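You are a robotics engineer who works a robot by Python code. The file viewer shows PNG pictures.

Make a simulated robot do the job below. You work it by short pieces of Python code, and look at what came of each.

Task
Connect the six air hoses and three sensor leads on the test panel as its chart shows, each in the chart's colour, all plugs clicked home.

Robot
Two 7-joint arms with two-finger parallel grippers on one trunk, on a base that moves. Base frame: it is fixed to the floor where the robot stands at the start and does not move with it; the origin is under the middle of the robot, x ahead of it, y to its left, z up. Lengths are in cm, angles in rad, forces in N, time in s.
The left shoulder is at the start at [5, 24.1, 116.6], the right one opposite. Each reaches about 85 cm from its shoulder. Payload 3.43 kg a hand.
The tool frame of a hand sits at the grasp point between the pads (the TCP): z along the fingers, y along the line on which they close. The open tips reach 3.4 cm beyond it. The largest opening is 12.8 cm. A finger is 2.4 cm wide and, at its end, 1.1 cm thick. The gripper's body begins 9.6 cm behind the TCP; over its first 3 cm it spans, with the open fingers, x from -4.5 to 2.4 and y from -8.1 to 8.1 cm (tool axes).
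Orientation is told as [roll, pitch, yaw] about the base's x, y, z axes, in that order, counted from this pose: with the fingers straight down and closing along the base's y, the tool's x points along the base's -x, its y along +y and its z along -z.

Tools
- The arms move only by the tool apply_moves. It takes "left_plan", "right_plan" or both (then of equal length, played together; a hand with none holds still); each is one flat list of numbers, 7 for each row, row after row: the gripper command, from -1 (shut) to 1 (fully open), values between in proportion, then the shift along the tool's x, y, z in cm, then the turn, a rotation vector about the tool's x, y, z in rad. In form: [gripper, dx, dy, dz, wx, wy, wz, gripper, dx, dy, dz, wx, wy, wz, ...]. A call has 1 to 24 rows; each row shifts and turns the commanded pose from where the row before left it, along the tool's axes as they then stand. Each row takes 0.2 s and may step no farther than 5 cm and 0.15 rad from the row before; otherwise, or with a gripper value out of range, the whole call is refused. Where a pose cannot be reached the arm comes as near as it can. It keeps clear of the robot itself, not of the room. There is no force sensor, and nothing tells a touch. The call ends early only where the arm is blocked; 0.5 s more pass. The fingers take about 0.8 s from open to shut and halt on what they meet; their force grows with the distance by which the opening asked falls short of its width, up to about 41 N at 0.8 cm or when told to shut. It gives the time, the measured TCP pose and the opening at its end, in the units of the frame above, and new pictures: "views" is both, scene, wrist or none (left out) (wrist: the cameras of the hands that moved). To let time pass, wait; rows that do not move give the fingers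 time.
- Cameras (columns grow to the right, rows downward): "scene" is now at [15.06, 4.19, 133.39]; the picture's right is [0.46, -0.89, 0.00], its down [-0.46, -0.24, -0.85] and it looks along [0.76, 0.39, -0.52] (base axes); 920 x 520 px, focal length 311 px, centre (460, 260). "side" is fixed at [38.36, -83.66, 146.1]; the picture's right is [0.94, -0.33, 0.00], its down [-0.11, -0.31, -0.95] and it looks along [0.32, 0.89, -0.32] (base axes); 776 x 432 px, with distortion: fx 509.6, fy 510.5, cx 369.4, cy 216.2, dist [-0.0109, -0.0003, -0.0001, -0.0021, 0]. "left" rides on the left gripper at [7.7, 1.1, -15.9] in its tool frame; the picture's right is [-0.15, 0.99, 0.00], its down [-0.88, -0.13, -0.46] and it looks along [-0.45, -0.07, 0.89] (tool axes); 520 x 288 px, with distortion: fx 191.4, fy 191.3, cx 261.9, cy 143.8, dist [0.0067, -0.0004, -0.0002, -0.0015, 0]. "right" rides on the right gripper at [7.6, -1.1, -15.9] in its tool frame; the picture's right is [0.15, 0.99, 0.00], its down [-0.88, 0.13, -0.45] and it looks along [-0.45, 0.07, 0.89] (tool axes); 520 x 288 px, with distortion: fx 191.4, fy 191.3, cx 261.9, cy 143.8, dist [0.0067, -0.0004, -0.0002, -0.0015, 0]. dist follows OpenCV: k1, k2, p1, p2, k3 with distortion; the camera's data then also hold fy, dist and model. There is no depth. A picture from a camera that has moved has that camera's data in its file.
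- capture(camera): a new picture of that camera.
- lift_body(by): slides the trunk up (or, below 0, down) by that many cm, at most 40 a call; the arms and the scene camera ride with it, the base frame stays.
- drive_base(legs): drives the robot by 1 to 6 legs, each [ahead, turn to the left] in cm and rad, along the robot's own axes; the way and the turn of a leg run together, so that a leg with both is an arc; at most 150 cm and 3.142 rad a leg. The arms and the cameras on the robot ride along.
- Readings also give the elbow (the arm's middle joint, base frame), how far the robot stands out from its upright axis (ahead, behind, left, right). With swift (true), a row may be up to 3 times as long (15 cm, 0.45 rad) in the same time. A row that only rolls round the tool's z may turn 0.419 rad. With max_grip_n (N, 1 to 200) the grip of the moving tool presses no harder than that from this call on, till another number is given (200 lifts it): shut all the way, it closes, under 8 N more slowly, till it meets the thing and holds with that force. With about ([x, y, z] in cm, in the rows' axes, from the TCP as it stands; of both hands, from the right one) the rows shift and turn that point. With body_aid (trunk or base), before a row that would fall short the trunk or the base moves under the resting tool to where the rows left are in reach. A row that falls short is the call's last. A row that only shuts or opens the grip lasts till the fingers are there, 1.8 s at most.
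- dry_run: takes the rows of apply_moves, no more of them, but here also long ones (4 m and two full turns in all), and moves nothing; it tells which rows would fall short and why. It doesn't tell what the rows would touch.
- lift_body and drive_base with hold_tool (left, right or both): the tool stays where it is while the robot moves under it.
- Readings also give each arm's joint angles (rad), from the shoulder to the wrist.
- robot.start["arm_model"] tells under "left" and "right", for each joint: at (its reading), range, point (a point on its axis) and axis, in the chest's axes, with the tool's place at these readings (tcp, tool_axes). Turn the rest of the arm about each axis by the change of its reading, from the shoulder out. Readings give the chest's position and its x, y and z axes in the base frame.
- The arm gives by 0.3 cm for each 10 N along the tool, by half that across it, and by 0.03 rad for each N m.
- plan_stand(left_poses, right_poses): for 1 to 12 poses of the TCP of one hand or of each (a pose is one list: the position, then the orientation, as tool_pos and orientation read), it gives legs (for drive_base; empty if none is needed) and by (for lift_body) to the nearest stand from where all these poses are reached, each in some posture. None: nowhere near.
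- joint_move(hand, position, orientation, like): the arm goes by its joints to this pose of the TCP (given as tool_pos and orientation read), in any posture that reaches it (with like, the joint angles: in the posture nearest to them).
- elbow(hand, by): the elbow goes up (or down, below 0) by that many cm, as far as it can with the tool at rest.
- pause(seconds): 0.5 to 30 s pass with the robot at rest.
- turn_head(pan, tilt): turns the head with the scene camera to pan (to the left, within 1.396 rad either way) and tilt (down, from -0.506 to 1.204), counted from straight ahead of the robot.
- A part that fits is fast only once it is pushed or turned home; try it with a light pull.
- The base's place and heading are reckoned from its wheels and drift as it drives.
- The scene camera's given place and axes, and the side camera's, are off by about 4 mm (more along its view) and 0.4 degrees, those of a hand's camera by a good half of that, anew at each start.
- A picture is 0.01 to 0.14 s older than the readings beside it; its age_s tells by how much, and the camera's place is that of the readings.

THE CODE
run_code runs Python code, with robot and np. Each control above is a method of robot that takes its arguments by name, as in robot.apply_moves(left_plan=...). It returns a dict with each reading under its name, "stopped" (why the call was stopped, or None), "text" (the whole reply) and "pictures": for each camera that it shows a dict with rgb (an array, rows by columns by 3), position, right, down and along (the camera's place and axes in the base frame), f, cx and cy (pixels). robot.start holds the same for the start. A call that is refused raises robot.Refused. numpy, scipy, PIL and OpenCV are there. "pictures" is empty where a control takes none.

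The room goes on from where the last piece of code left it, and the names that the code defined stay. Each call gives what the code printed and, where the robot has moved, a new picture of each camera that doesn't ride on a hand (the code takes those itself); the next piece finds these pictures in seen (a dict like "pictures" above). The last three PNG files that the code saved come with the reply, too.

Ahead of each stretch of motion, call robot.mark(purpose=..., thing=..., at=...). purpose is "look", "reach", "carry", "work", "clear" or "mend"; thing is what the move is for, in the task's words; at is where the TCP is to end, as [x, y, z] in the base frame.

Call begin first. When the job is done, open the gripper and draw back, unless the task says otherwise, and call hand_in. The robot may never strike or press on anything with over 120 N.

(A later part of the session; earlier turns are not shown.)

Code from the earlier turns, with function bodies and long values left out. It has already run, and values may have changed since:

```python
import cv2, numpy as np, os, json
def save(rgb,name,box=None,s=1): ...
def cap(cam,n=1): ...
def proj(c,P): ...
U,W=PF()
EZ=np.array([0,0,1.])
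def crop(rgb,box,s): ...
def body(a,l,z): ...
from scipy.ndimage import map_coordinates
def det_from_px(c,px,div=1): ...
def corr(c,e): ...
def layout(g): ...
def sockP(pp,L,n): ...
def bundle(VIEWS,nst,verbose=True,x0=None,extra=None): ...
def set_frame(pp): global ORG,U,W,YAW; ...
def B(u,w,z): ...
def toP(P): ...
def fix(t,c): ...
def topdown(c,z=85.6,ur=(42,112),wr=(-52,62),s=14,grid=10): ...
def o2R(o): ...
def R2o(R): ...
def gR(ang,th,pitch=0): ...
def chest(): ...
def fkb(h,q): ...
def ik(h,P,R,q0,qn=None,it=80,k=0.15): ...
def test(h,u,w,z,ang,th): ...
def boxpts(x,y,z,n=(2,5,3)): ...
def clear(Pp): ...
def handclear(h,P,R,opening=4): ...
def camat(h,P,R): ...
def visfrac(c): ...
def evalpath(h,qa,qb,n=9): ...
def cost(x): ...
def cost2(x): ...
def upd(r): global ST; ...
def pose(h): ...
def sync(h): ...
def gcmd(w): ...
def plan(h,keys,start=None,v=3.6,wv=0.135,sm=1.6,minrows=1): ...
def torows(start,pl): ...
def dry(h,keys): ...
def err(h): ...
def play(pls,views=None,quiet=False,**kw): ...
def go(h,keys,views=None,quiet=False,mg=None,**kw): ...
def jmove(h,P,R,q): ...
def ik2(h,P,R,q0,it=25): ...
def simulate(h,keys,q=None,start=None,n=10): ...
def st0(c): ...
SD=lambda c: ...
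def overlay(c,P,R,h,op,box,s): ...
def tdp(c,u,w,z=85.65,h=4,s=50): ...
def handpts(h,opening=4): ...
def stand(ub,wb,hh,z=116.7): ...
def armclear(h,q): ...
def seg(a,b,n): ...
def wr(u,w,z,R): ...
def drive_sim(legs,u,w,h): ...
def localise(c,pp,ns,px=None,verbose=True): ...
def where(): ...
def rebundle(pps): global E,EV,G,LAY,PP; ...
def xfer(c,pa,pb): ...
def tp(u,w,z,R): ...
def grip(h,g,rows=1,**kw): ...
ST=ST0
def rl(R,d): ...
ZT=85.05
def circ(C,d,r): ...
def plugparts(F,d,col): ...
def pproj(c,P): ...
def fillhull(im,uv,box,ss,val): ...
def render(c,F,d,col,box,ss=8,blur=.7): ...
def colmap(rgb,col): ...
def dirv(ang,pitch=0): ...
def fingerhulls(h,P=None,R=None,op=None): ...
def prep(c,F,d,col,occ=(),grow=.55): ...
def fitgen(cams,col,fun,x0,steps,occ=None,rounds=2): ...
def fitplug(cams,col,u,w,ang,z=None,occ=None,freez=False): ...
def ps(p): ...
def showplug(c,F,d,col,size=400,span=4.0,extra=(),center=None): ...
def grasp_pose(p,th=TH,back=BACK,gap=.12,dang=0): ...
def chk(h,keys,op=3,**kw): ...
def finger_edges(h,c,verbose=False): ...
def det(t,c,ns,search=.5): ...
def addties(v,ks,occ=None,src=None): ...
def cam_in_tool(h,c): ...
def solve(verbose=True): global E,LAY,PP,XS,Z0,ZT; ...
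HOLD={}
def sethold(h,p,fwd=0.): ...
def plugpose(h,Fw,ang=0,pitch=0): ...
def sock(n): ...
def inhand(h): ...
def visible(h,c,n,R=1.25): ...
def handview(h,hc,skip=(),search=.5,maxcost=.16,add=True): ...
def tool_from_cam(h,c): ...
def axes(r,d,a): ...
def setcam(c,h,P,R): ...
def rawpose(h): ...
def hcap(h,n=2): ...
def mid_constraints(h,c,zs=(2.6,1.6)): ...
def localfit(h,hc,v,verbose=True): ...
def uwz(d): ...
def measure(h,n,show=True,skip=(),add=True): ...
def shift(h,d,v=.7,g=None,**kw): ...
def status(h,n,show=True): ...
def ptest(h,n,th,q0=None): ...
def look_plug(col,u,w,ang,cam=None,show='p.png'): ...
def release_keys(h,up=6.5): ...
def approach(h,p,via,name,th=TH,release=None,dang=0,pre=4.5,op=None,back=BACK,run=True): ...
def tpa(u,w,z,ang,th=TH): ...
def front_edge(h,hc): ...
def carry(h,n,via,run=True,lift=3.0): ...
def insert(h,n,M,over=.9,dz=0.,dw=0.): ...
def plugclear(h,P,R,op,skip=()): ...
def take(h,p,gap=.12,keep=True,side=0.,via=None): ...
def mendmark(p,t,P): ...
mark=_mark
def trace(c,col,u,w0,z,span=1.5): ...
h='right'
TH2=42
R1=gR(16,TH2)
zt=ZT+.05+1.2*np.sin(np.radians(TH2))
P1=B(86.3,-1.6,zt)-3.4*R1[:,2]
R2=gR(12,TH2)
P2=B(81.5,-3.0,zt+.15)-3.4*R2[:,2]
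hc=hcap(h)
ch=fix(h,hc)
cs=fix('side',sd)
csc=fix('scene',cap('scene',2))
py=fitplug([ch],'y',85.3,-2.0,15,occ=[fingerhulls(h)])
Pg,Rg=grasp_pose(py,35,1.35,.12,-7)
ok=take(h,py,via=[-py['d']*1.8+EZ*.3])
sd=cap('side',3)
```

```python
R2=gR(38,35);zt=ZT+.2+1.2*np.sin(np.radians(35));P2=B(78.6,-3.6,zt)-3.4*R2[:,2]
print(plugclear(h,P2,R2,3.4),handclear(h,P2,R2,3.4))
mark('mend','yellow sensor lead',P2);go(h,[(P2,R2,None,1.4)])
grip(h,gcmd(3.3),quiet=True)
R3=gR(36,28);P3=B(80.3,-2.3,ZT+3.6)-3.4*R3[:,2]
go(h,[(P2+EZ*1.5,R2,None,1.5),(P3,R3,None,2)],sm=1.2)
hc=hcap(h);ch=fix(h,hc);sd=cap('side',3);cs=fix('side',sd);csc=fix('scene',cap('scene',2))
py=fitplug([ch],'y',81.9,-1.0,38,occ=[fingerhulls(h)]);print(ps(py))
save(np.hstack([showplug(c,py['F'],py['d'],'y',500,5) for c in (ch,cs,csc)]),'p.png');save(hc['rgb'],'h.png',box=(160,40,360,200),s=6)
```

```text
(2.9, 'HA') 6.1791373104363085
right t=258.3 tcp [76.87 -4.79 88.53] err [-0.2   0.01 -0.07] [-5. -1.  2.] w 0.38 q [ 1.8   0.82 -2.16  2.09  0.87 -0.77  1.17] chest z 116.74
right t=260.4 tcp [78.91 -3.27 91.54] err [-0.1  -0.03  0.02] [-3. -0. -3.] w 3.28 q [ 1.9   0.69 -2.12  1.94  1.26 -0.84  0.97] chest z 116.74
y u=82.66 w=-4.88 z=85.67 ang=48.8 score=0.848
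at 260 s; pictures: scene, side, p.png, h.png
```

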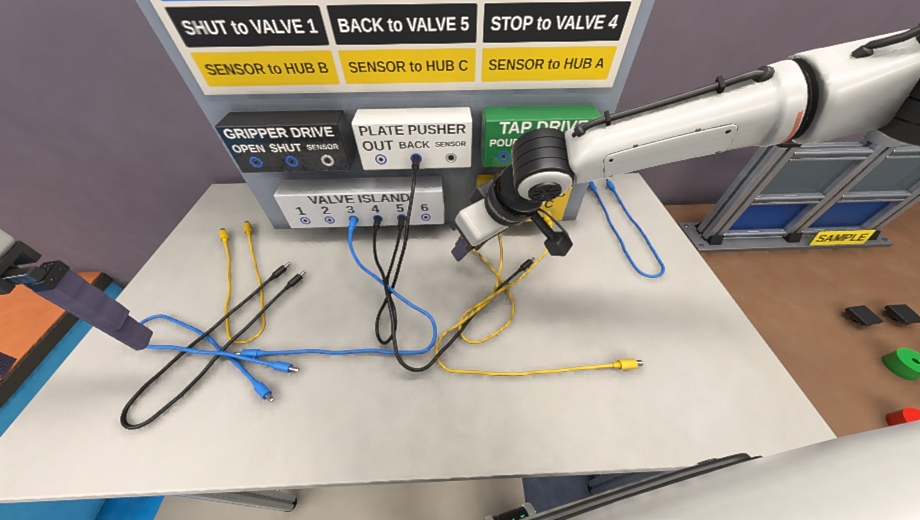

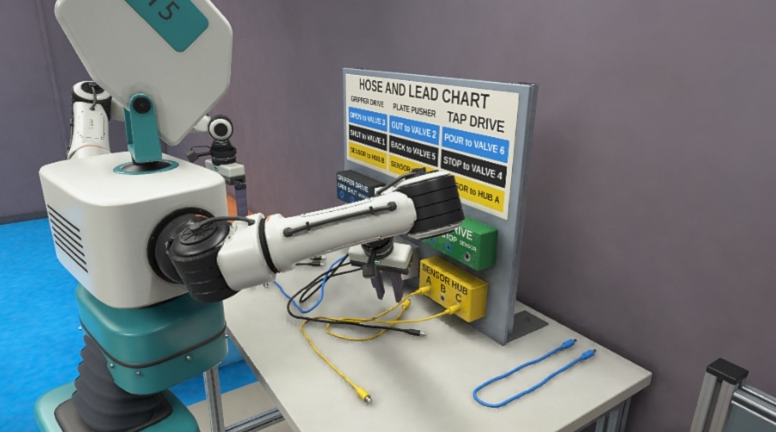

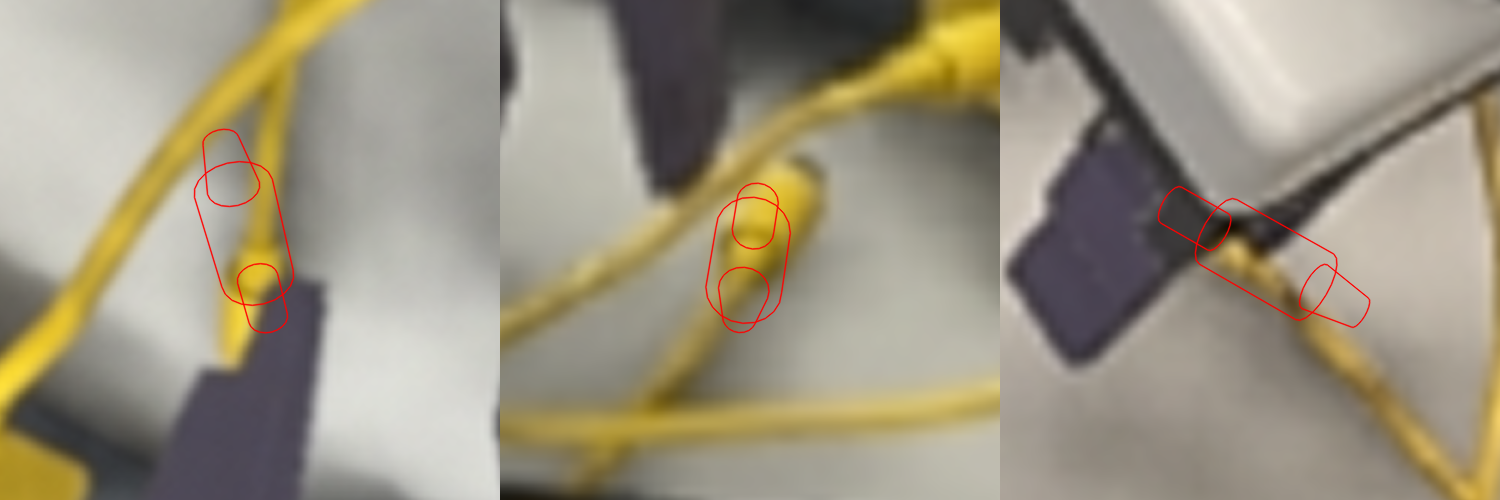

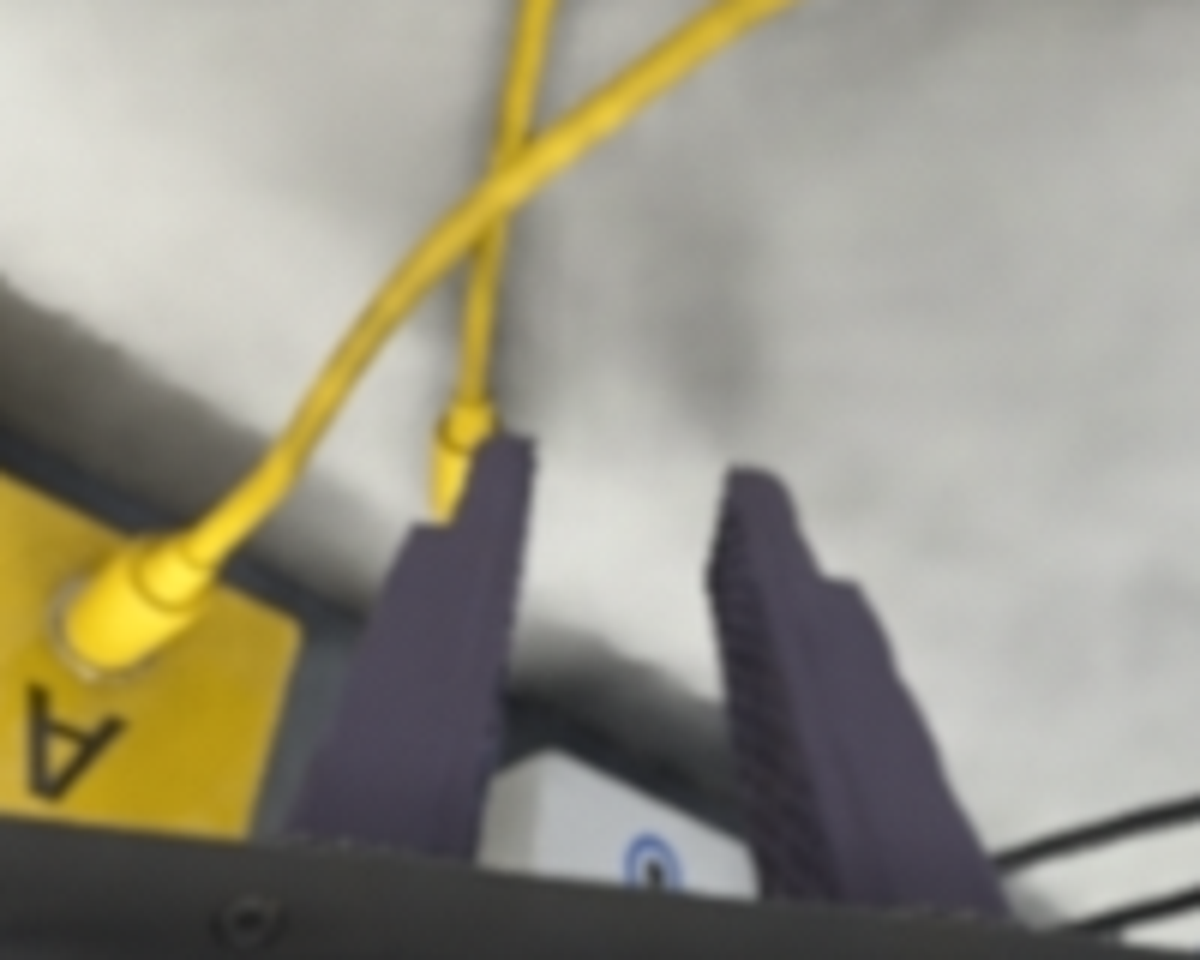

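```python
py=fitplug([ch],'y',84.7,-3.6,33,occ=[fingerhulls(h)]);print(ps(py))
py2=fitplug([ch,cs],'y',84.7,-3.6,33,occ=[fingerhulls(h),[]]);print(ps(py2))
save(np.vstack([np.hstack([showplug(c,q['F'],q['d'],'y',500,5) for c in (ch,cs,csc)]) for q in (py,py2)]),'p.png')
for u in (82,81,80,79): print(u,trace(csc,'y',u,py['w']+(u-py['u'])*.65,85.4,1.))
for th in (20,25,30):
  for dang in (-25,-18,-10):
    P,R=grasp_pose(py,th,1.35,dang=dang)
    print(th,dang,'clear %.2f'%handclear('right',P,R,2.8),plugclear('right',P,R,2.8))
```

```text
y u=84.41 w=-3.18 z=85.67 ang=36.4 score=0.984
y u=84.29 w=-3.31 z=85.67 ang=36.2 score=0.873
82 -5.056369008455725
81 -5.751955589142026
80 -6.277022551730957
79 -6.875969993486384
20 -25 clear 1.65 (0.9, 'HA')
20 -18 clear 1.30 (0.5, 'HA')
20 -10 clear 0.95 (0.1, 'HA')
25 -25 clear 1.89 (0.8, 'HA')
25 -18 clear 1.52 (0.5, 'HA')
25 -10 clear 1.12 (0.1, 'HA')
30 -25 clear 2.16 (0.9, 'HA')
30 -18 clear 1.76 (0.5, 'HA')
30 -10 clear 1.33 (0.1, 'HA')
at 260 s; pictures: p.png
```

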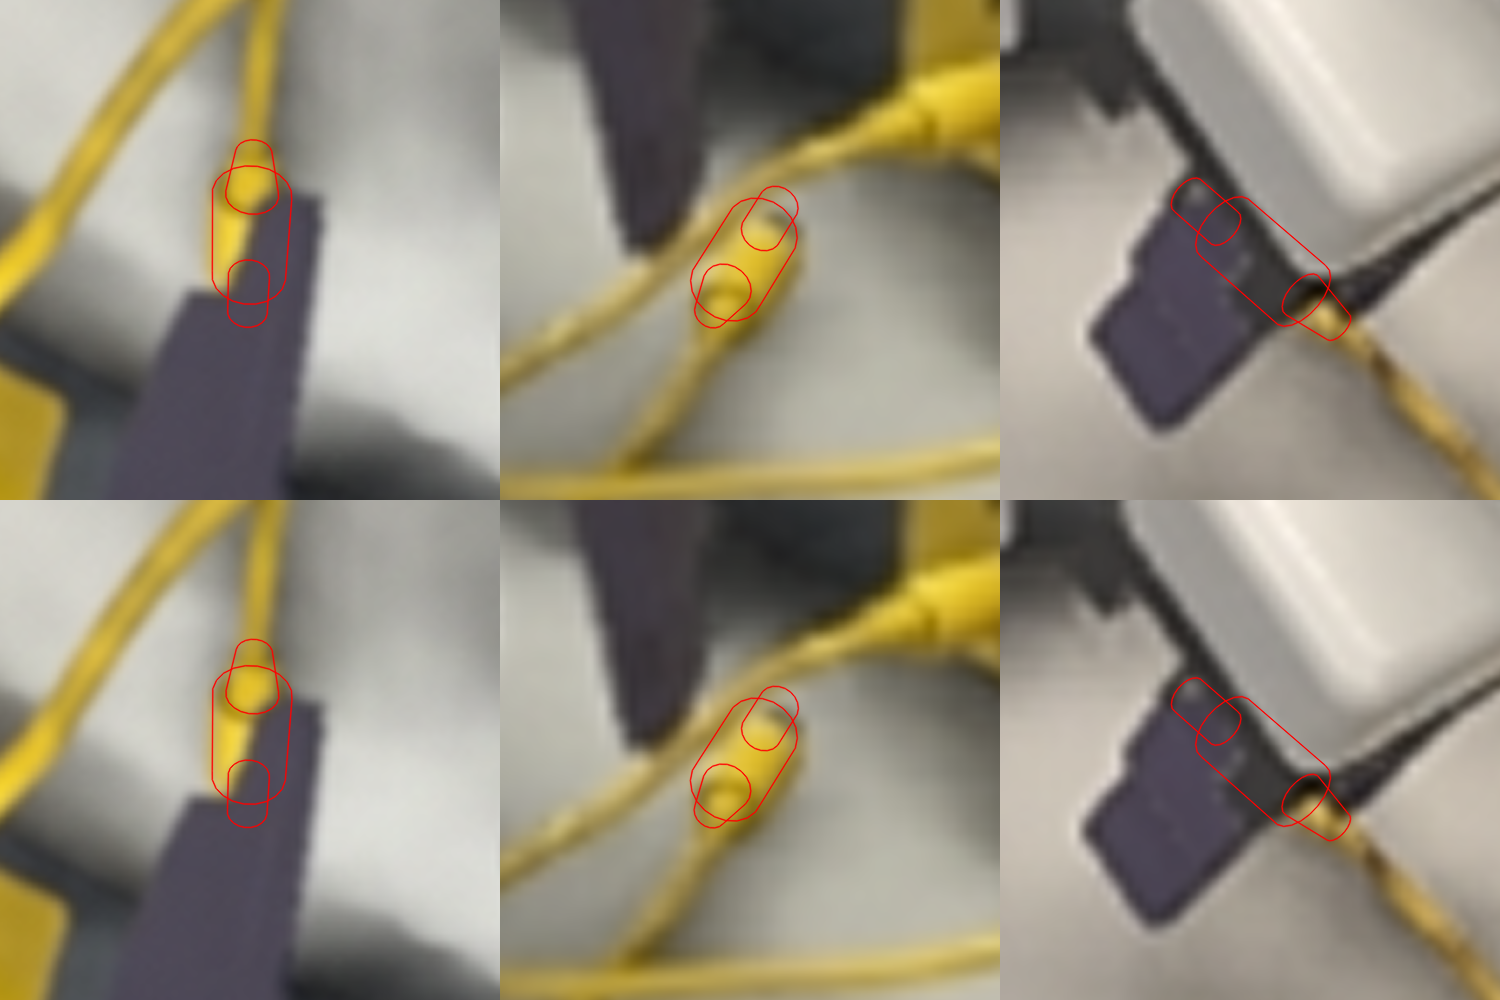

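```python
Pg,Rg=grasp_pose(py,24,1.35,dang=-21);mark('reach','yellow sensor lead',Pg)
go(h,[(Pg-Rg[:,2]*2.2+EZ*.8,Rg,gcmd(2.8),1.8)])
hc=hcap(h);ch=fix(h,hc);p2=fitplug([ch],'y',py['u'],py['w'],py['ang'],occ=[fingerhulls(h)]);print(ps(p2),uwz(p2['F']-py['F']))
save(np.hstack([showplug(ch,q['F'],q['d'],'y',600,4) for q in (py,p2)]),'p.png')
if p2['score']>.93 and np.linalg.norm(p2['F']-py['F'])<.6:
    p2.update(th=24,dang=py['ang']-21-p2['ang'],back=1.35,name='yellow sensor lead');ok=take(h,p2);print(ok)
```

```text
right t=261.8 tcp [81.95 -4.   91.38] err [-0.14 -0.12 -0.07] [-3. -1.  4.] w 2.84 q [ 1.89  0.57 -2.1   1.78  1.35 -1.    1.25] chest z 116.26
y u=84.30 w=-3.44 z=85.67 ang=35.2 score=0.973 [-0.1  -0.29  0.  ]
height error before closing 0.01
right t=263.7 tcp [82.76 -4.18 88.58] err [-0.09 -0.29 -0.06] [-2. -6.  2.] w 1.38 q [ 1.84  0.55 -2.13  1.74  1.3  -0.95  1.26] chest z 116.24
hold [-1.33  0.    3.84] front edge 0.39 height error 0.00
True
at 264 s; pictures: scene, side, p.png, g.png
```

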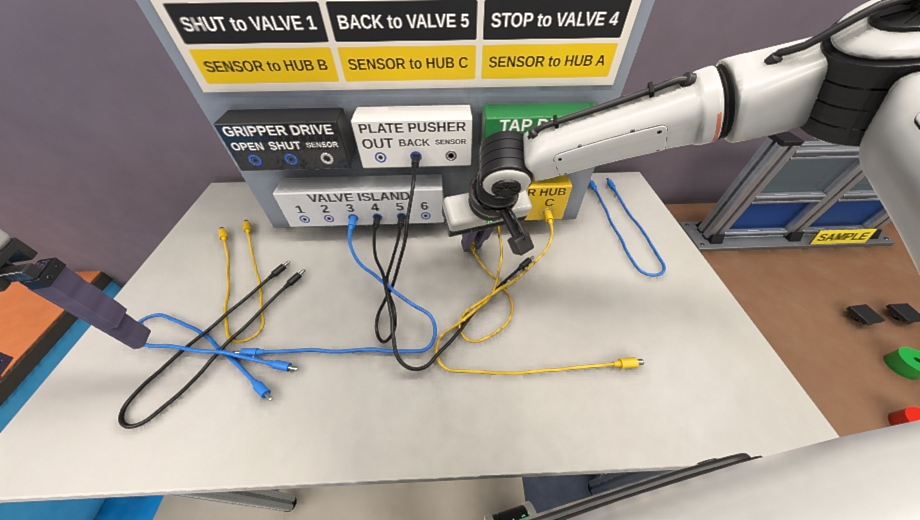

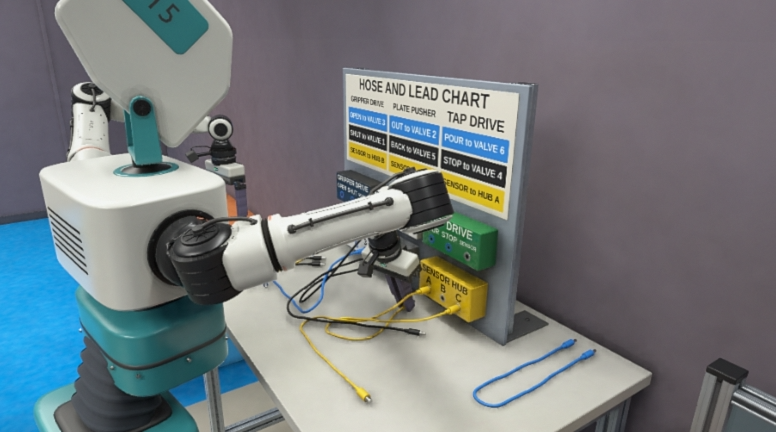

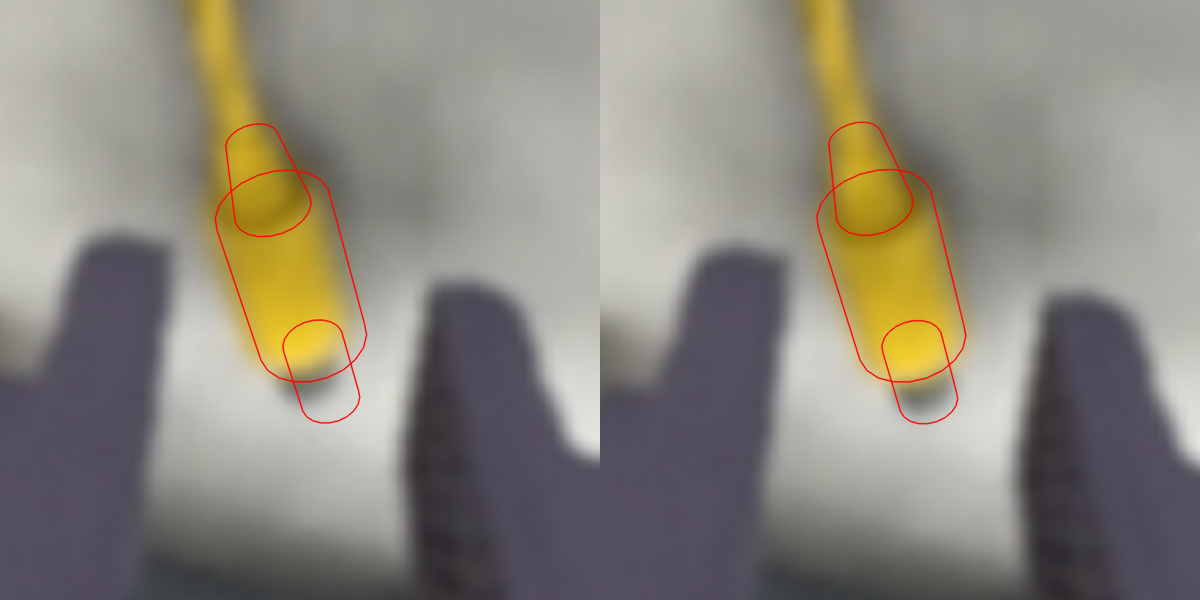

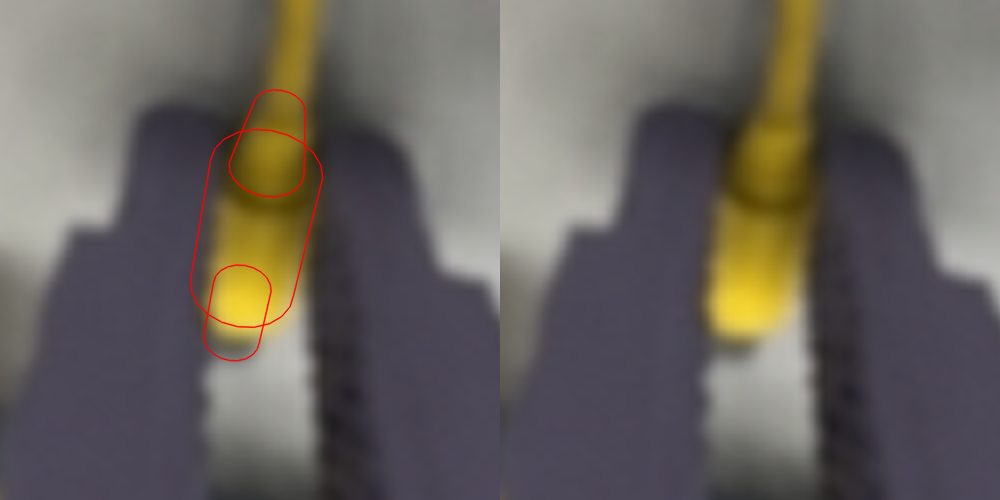

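```python
HOLD[h]['F']=HOLD[h]['F']+HOLD[h]['d']*.06
M=carry('right','P3',[(81.5,-2.3,90,10,2.2),(79,-1,100,2,3)],lift=1.0)
```

```text
rows 12 clear 2.0 q [ 2.12  0.41 -1.91  1.62  1.66 -1.36  1.37] margin 0.44 err 0.00
right t=266.6 tcp [ 80.97  -0.22 106.82] err [-0.22 -0.02 -0.14] [-4. -3.  1.] w 1.38 q [ 2.11  0.42 -1.91  1.64  1.64 -1.36  1.38] chest z 116.49
G1 0.13 [ 0.09 -0.03] | G2 0.12 [ 0.06 -0.02] | G3 0.02 [ 0.05 -0.02] | P1 0.03 [ 0.01 -0.  ] | T1 0.02 [-0.07 -0.04] | T2 0.02 [-0.08 -0.05] | T3 0.02 [-0.11 -0.06] | V1 0.07 [ 0.07 -0.03] | V2 0.06 [ 0.07 -0.06] | V6 0.04 [-0.01 -0.04] | HB 0.01 [-0.06 -0.08]
local [-0.03 -0.05 -0.07 -0.56  0.29  0.64] res px 0.14
tip-socket [-1.25 -0.14 -0.11] dir [1. 0. 0.] | by readings [-1.18 -0.1  -0.13] | by cmd [-1. -0.  0.]
at 267 s; pictures: scene, side, m.png
```

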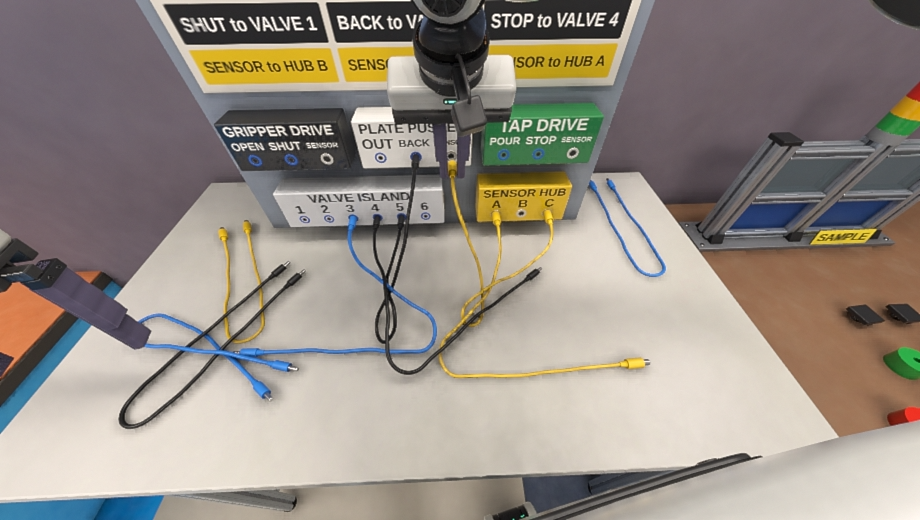

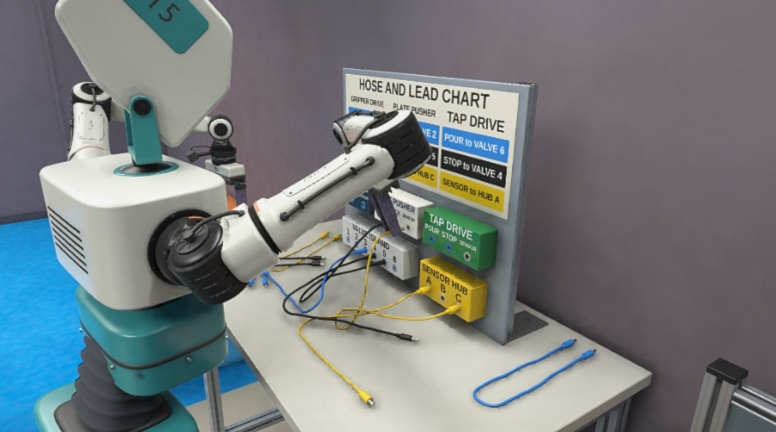

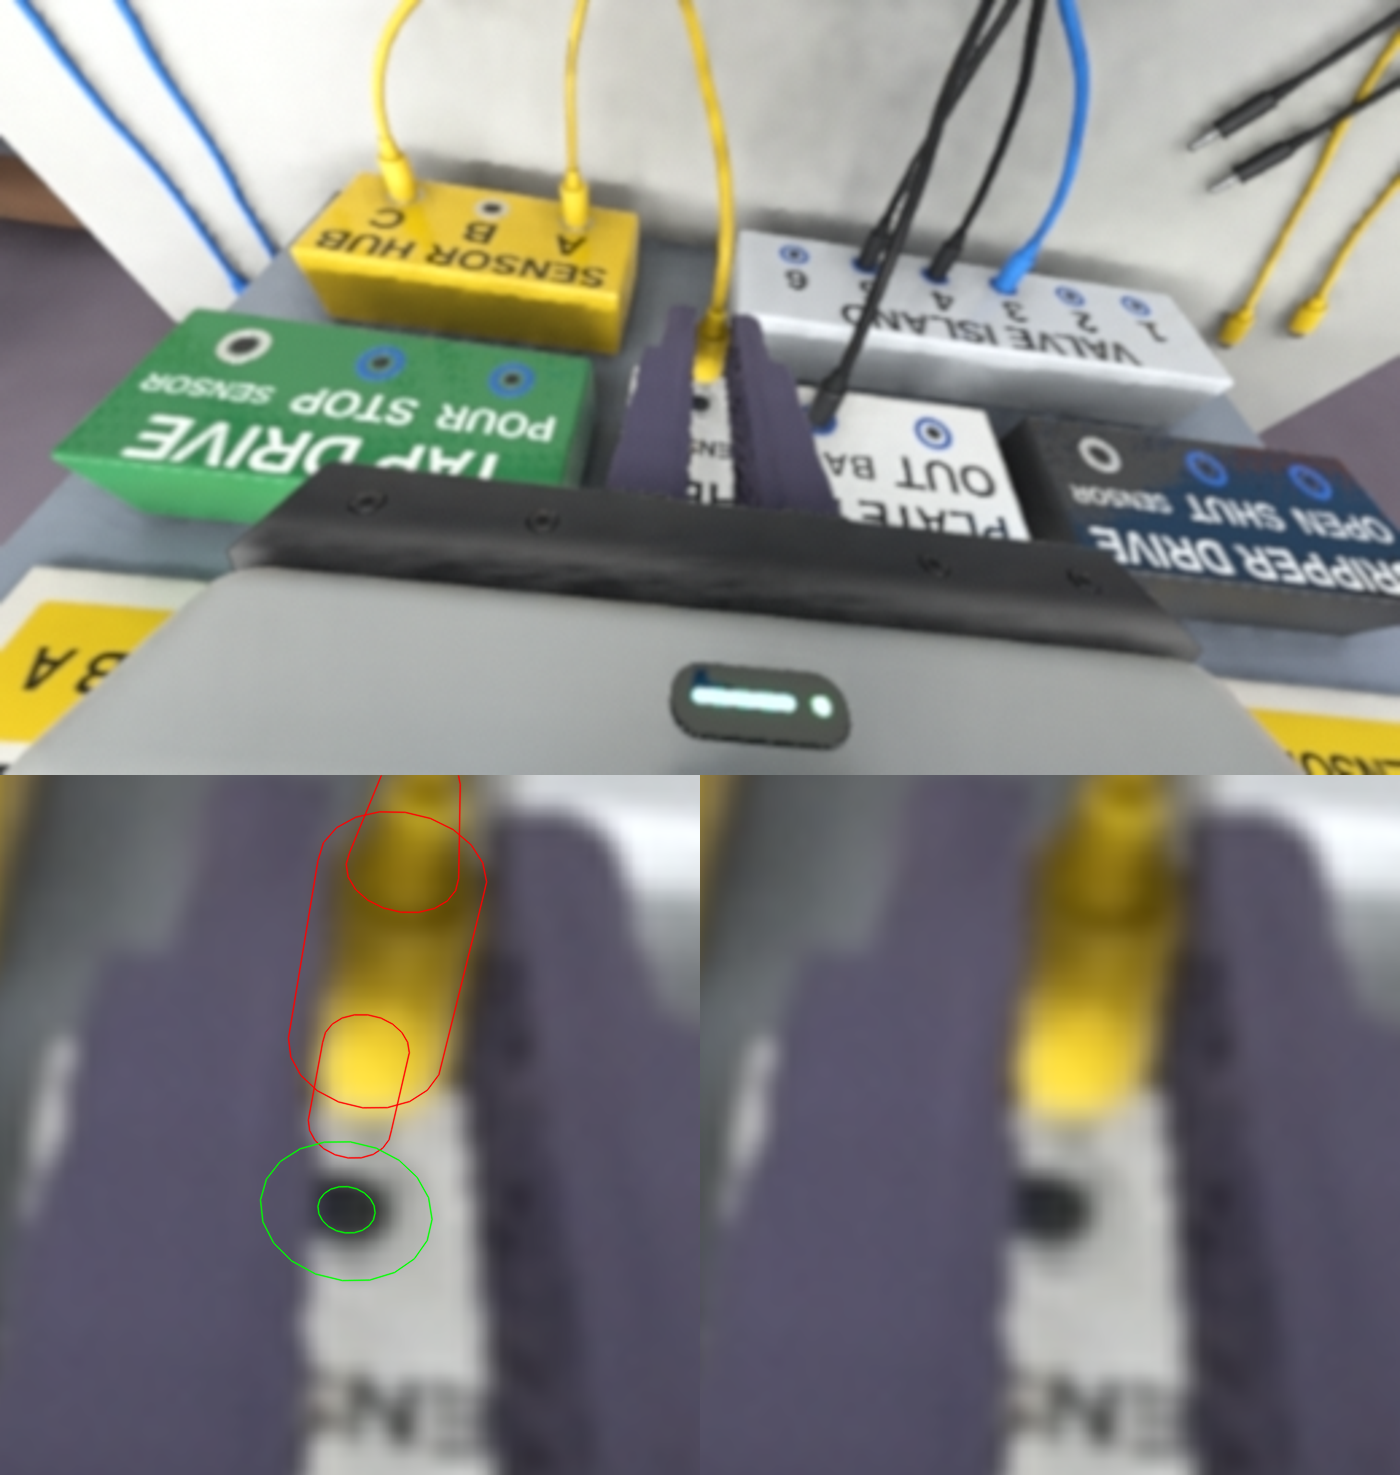

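```python
ok=insert('right','P3',M)
sc=cap('scene',2);csc=fix('scene',sc);save(topdown(csc),'top.png')
sd=cap('side',3);save(sd['rgb'],'side.png',box=(270,190,510,420),s=5)
```

```text
G2 0.13 [-0.07  0.12] | G3 0.04 [-0.03  0.12] | P1 0.03 [-0.01  0.12] | T1 0.02 [0.03 0.07] | T2 0.03 [0.03 0.06] | T3 0.02 [0.02 0.05] | V1 0.10 [-0.11  0.23] | V2 0.11 [-0.09  0.24] | V6 0.07 [-0.    0.15] | HB 0.02 [0.05 0.11]
F-socket seen [-0.03 -0.02 -0.03] read [-0.05 -0.04 -0.09] cmd [1.15 0.14 0.11] rot err [-2. 24. -5.]
G2 0.10 [-0.04 -0.01] | G3 0.03 [-0.02 -0.01] | P1 0.02 [-0.04  0.01] | T1 0.02 [-0.03 -0.  ] | T2 0.03 [-0.01  0.01] | T3 0.02 [-0.02 -0.  ] | V1 0.09 [ 0.02 -0.02] | V2 0.09 [-0.01 -0.  ] | V6 0.06 [-0.05  0.01] | HB 0.01 [-0.04 -0.  ]
F-socket seen [-0.03 -0.02 -0.04] read [-0.04  0.01 -0.04] cmd [-0.18  0.14  0.11] rot err [-5. -3.  0.]
P3 HOME AND HOLDS width 1.38
at 269 s; pictures: scene, side, i.png, top.png, side.png
```

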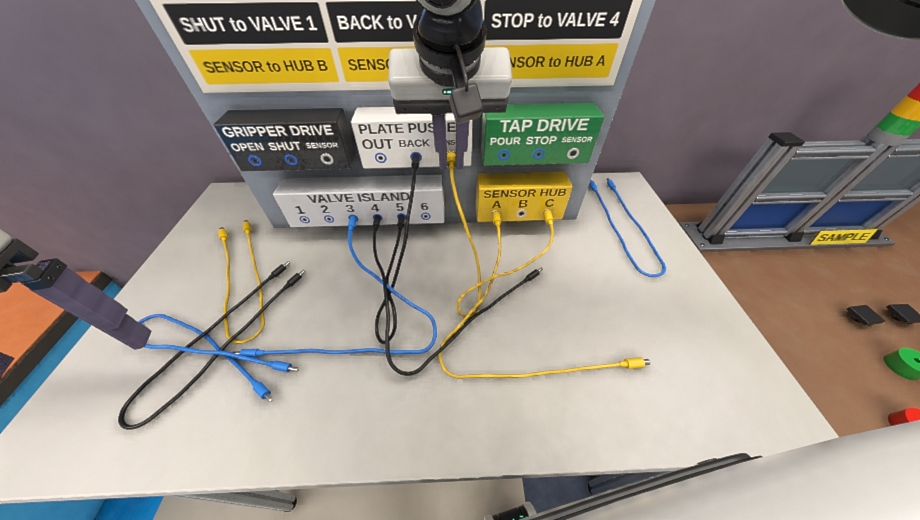

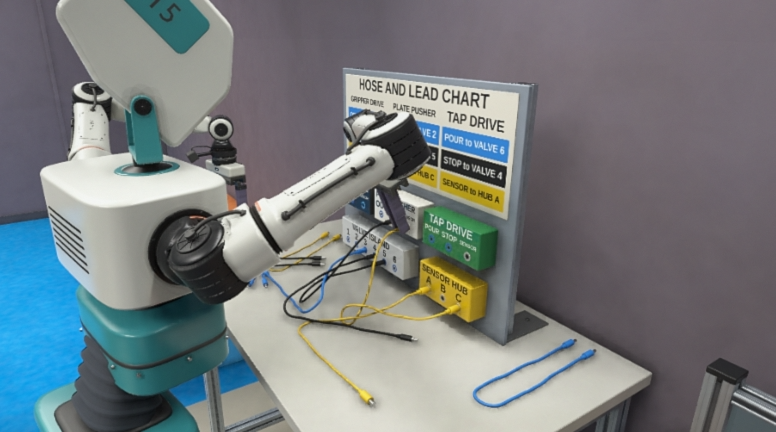

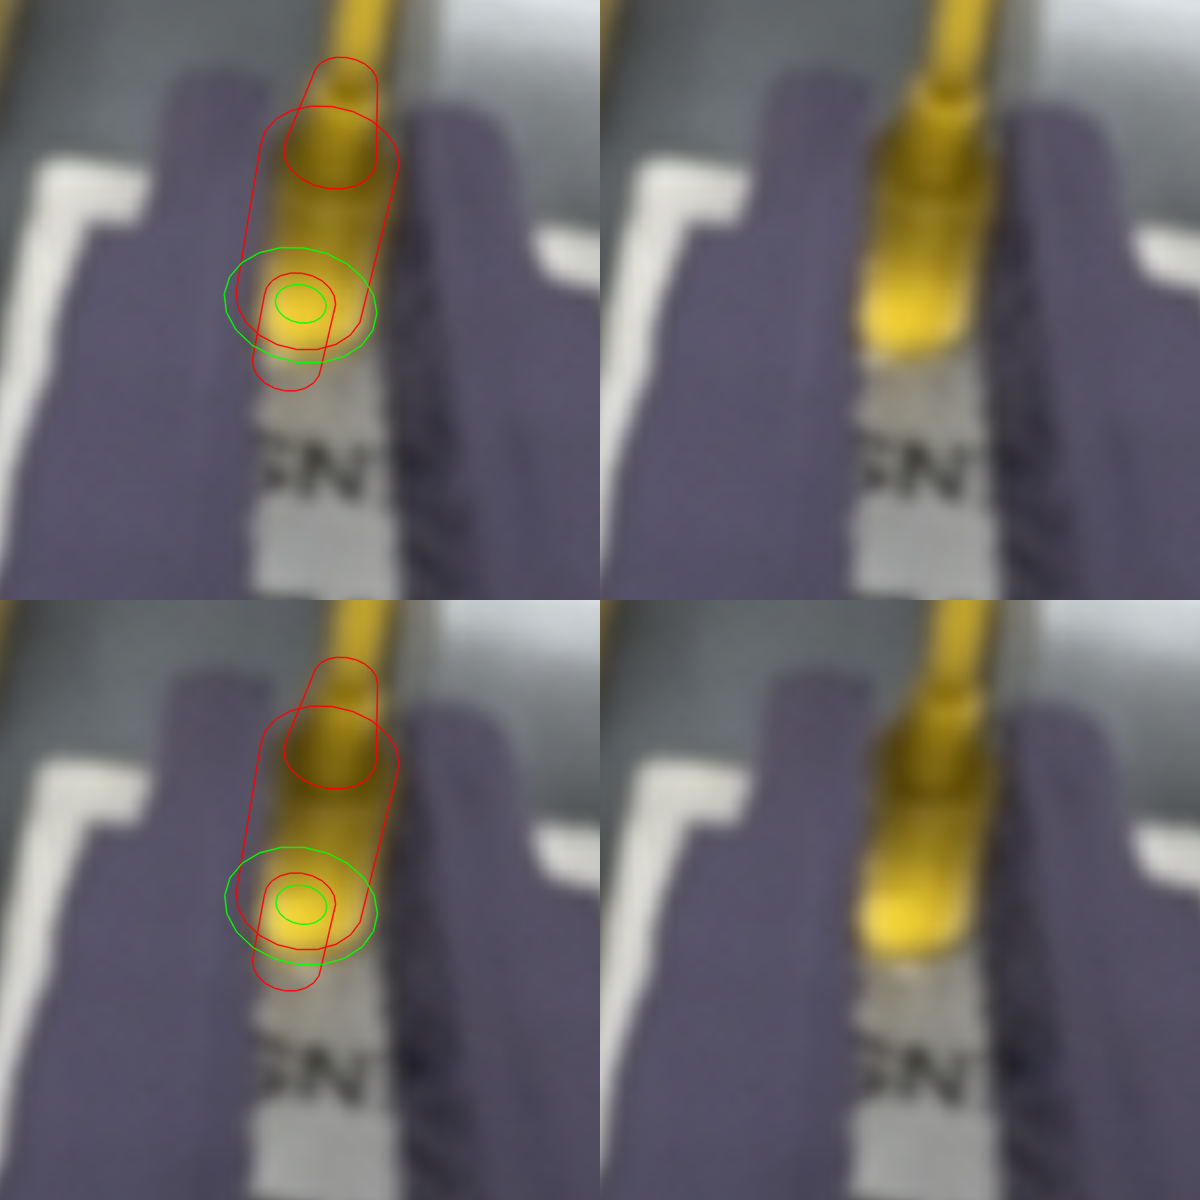

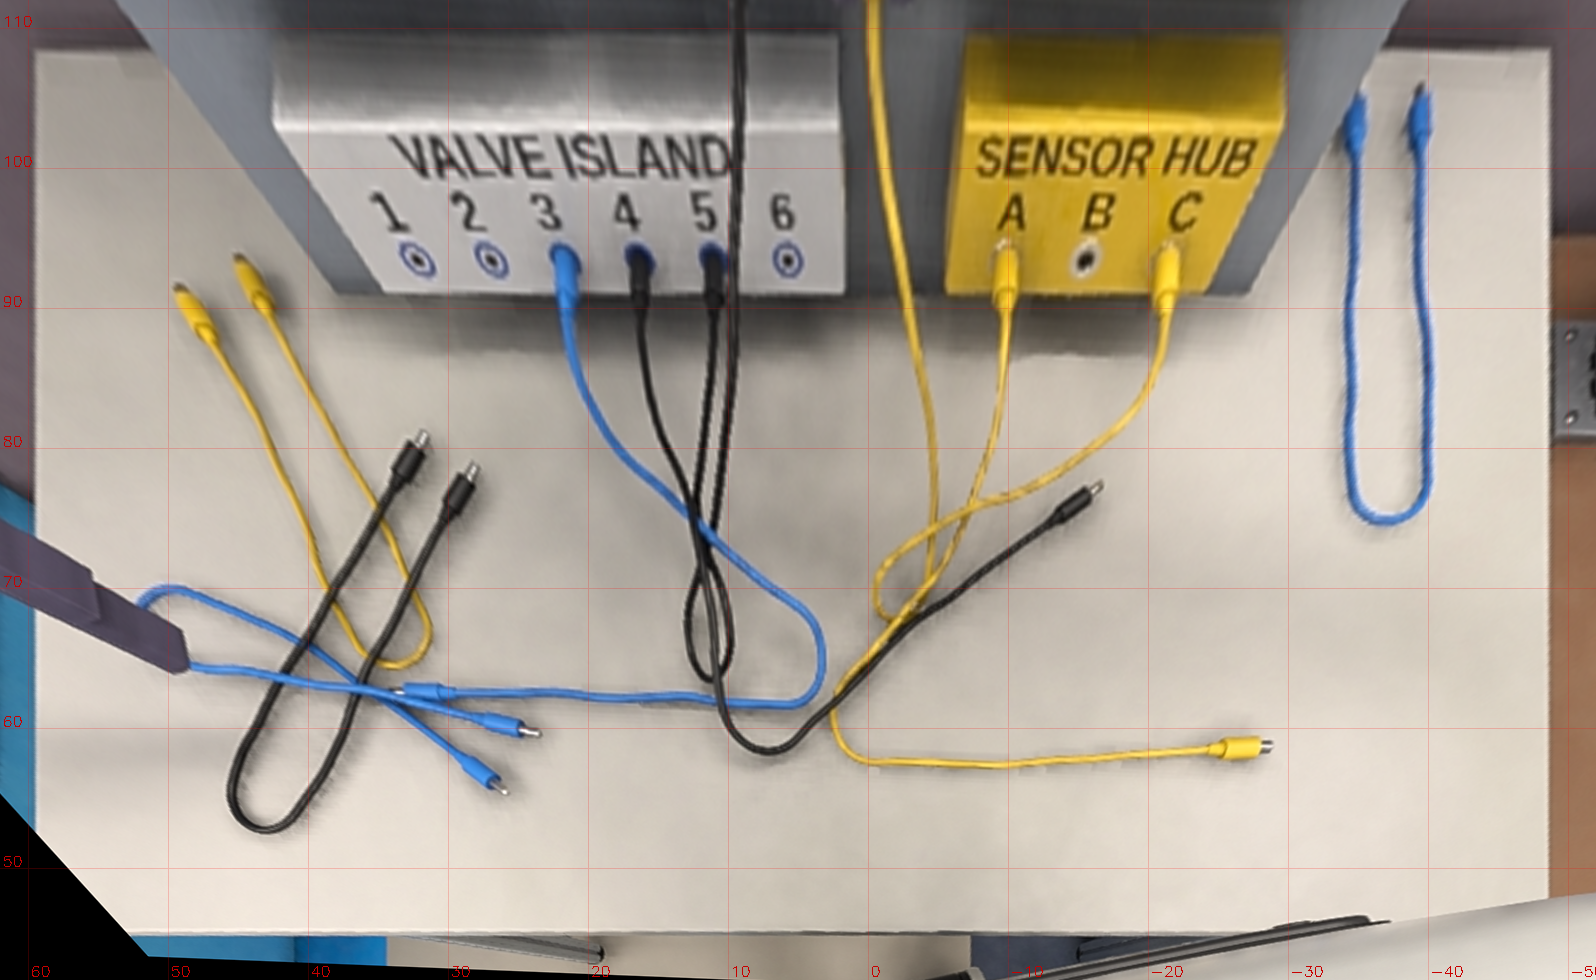

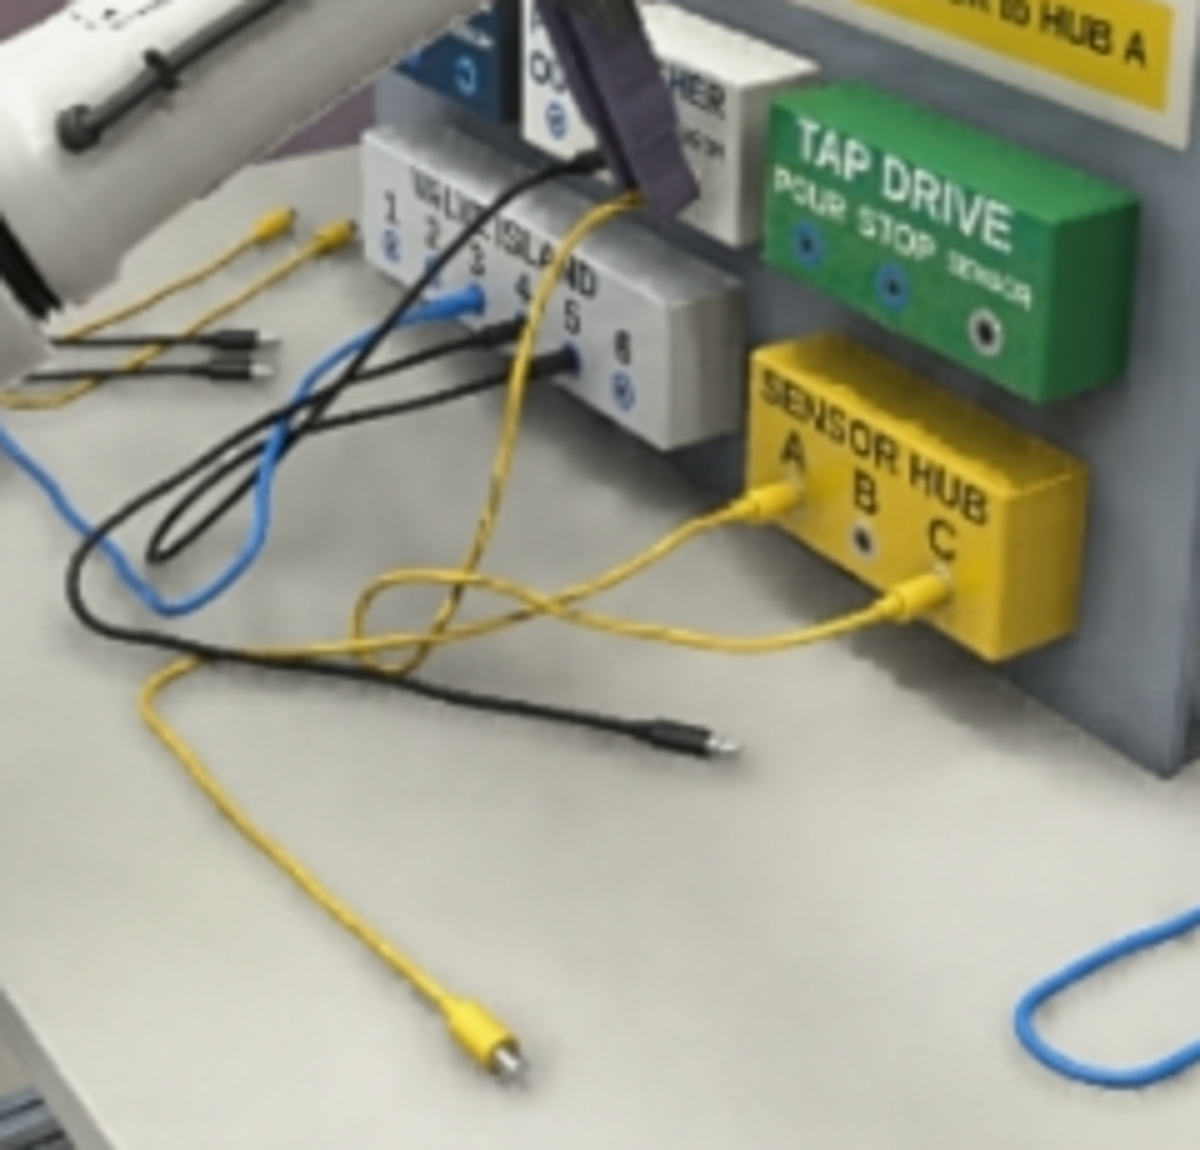

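```python
shift(h,-U*.35,.8,quiet=True);s=status(h,'P3')
def trace3(cams,col,P0,d0,n=30,step=1.0):
    V=[cv2.GaussianBlur(colmap(c['rgb'],col),(0,0),.6) for c in cams]
    if col=='k': V=[v-cv2.GaussianBlur(v,(0,0),4) for v in V]
    P=P0.copy();d=d0/np.linalg.norm(d0);out=[P.copy()]
    g=np.array([[a,b] for a in np.linspace(-.4,.4,17) for b in np.linspace(-.4,.4,17)])
    for i in range(n):
        e1=np.cross(d,[.01,.02,1]);e1/=np.linalg.norm(e1);e2=np.cross(d,e1);D=d+g[:,:1]*e1+g[:,1:]*e2;D/=np.linalg.norm(D,axis=1)[:,None];sc_=0
        for t in (.6,1.2,1.8):
            Q=P+D*t*step
            for c,v in zip(cams,V):
                uv=proj(c,Q);sc_=sc_+map_coordinates(v,[uv[:,1]-.5,uv[:,0]-.5],order=1,mode='nearest')
            sc_=sc_-5*np.maximum(0,ZT+.2-Q[:,2])
        j=np.argmax(sc_-.8*(g**2).sum(1));d=D[j];P=P+d*step;out.append(P.copy())
    return np.array(out)
csc=fix('scene',cap('scene',3));cs=fix('side',cap('side',3));TR={}
for n,col,k in (('HC','y',22),('HA','y',26),('P3','y',26),('P2','k',24)):
    TR[n]=trace3([csc,cs],col,sock(n)-U*3.7,-U,k);print(n,toP(TR[n][::3]).round(1).tolist())
ims=[]
for c,box,s_ in((csc,(340,130,620,390),4),(cs,(280,200,488,408),5)):
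    im=crop(c['rgb'],box,s_).copy()
    for t in TR.values():
        for uv in (proj(c,t)-box[:2])*s_: cv2.circle(im,tuple(uv.round().astype(int)),2,(255,0,0),-1)
    ims.append(im)
save(np.hstack(ims),'p.png')
pk=look_plug('k',76.2,-15,-50,cam=csc,show=None)
```

```text
G2 0.10 [ 0.06 -0.  ] | G3 0.04 [ 0.05 -0.01] | P1 0.02 [-0.    0.01] | T1 0.02 [-0.08  0.  ] | T2 0.03 [-0.1  -0.01] | T3 0.02 [-0.12 -0.01] | V1 0.08 [ 0.13 -0.07] | V2 0.09 [ 0.09 -0.04] | V6 0.05 [-0.03 -0.07] | HB 0.01 [-0.11 -0.08]
F-socket seen [-0.17 -0.02 -0.05] read [-0.11  0.03 -0.11] cmd [-0.53  0.14  0.11] rot err [ -6. -13.   1.]
HC [[82.8, -18.5, 91.5], [80.1, -18.0, 90.5], [77.7, -16.3, 89.8], [75.9, -13.9, 89.6], [74.4, -11.3, 89.4], [73.1, -8.6, 89.4], [72.3, -5.7, 89.1], [70.7, -3.2, 88.9]]
HA [[82.8, -8.5, 91.5], [79.9, -8.5, 90.7], [77.2, -8.1, 89.6], [74.5, -7.2, 88.5], [71.9, -6.0, 87.7], [69.6, -4.3, 86.9], [67.4, -2.5, 86.2], [65.4, -0.4, 85.4], [63.2, 1.7, 85.2]]
P3 [[82.8, -0.2, 104.0], [80.1, -0.4, 102.7], [77.9, -1.0, 100.8], [76.2, -1.9, 98.6], [74.8, -2.8, 96.1], [73.6, -3.7, 93.4], [72.3, -4.1, 90.8], [70.8, -4.2, 88.2], [69.1, -3.9, 85.8]]
P2 [[82.8, 5.5, 104.0], [79.9, 5.3, 104.7], [76.9, 5.2, 105.1], [74.1, 5.5, 104.3], [71.7, 5.9, 102.6], [69.1, 6.5, 101.2], [66.6, 7.2, 99.8], [64.2, 8.1, 98.3], [61.3, 9.0, 98.3]]
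scene k u=75.88 w=-14.67 z=85.52 ang=-53.8 score=0.964
at 270 s; pictures: scene, side
```

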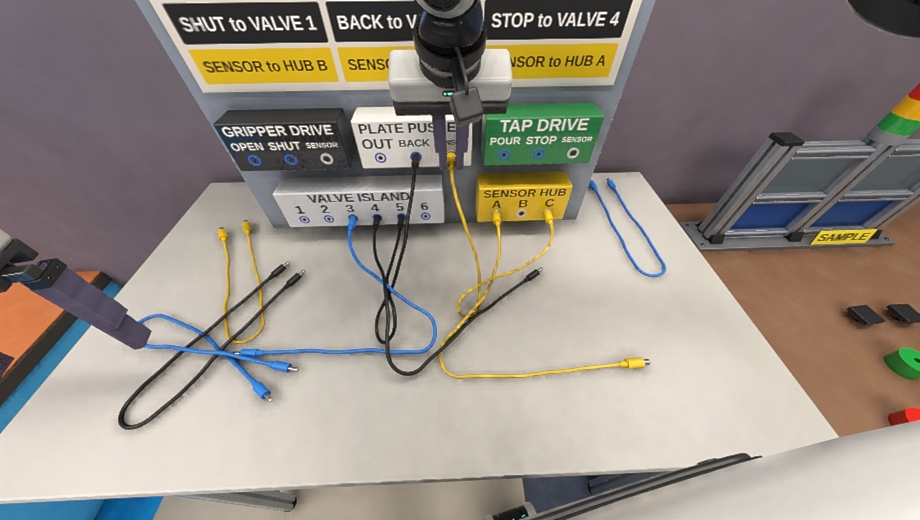

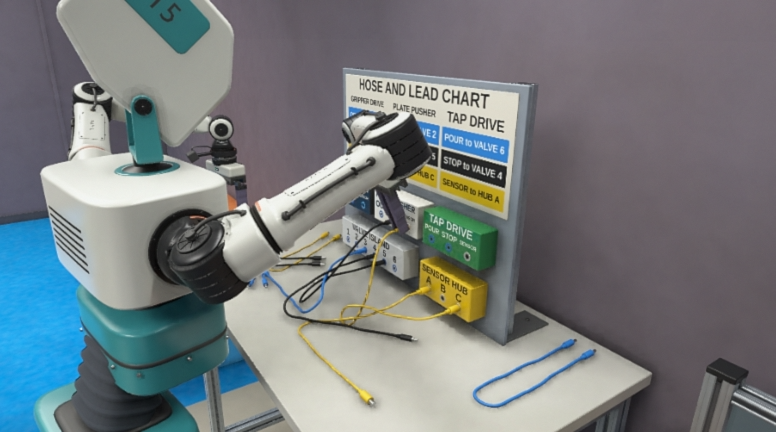

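```python
s2=status(h,'P3');save(s2['im'],'i.png')
print(front_edge(h,s2['hc']))
sd=cap('side',4);save(sd['rgb'],'side.png',box=(370,195,430,245),s=16)
sc=cap('scene',4);save(sc['rgb'],'sc.png',box=(400,125,480,190),s=12)
```

```text
G2 0.10 [ 0.06 -0.  ] | G3 0.04 [ 0.05 -0.01] | P1 0.03 [-0.    0.02] | T1 0.02 [-0.08  0.  ] | T2 0.03 [-0.1  -0.01] | T3 0.02 [-0.12 -0.  ] | V1 0.08 [ 0.14 -0.07] | V2 0.09 [ 0.1  -0.04] | V6 0.05 [-0.03 -0.07] | HB 0.01 [-0.11 -0.08]
F-socket seen [-0.17 -0.02 -0.05] read [-0.11  0.03 -0.11] cmd [-0.53  0.14  0.11] rot err [ -6. -13.   1.]
0.2801500014215618
at 270 s; pictures: i.png, side.png, sc.png
```

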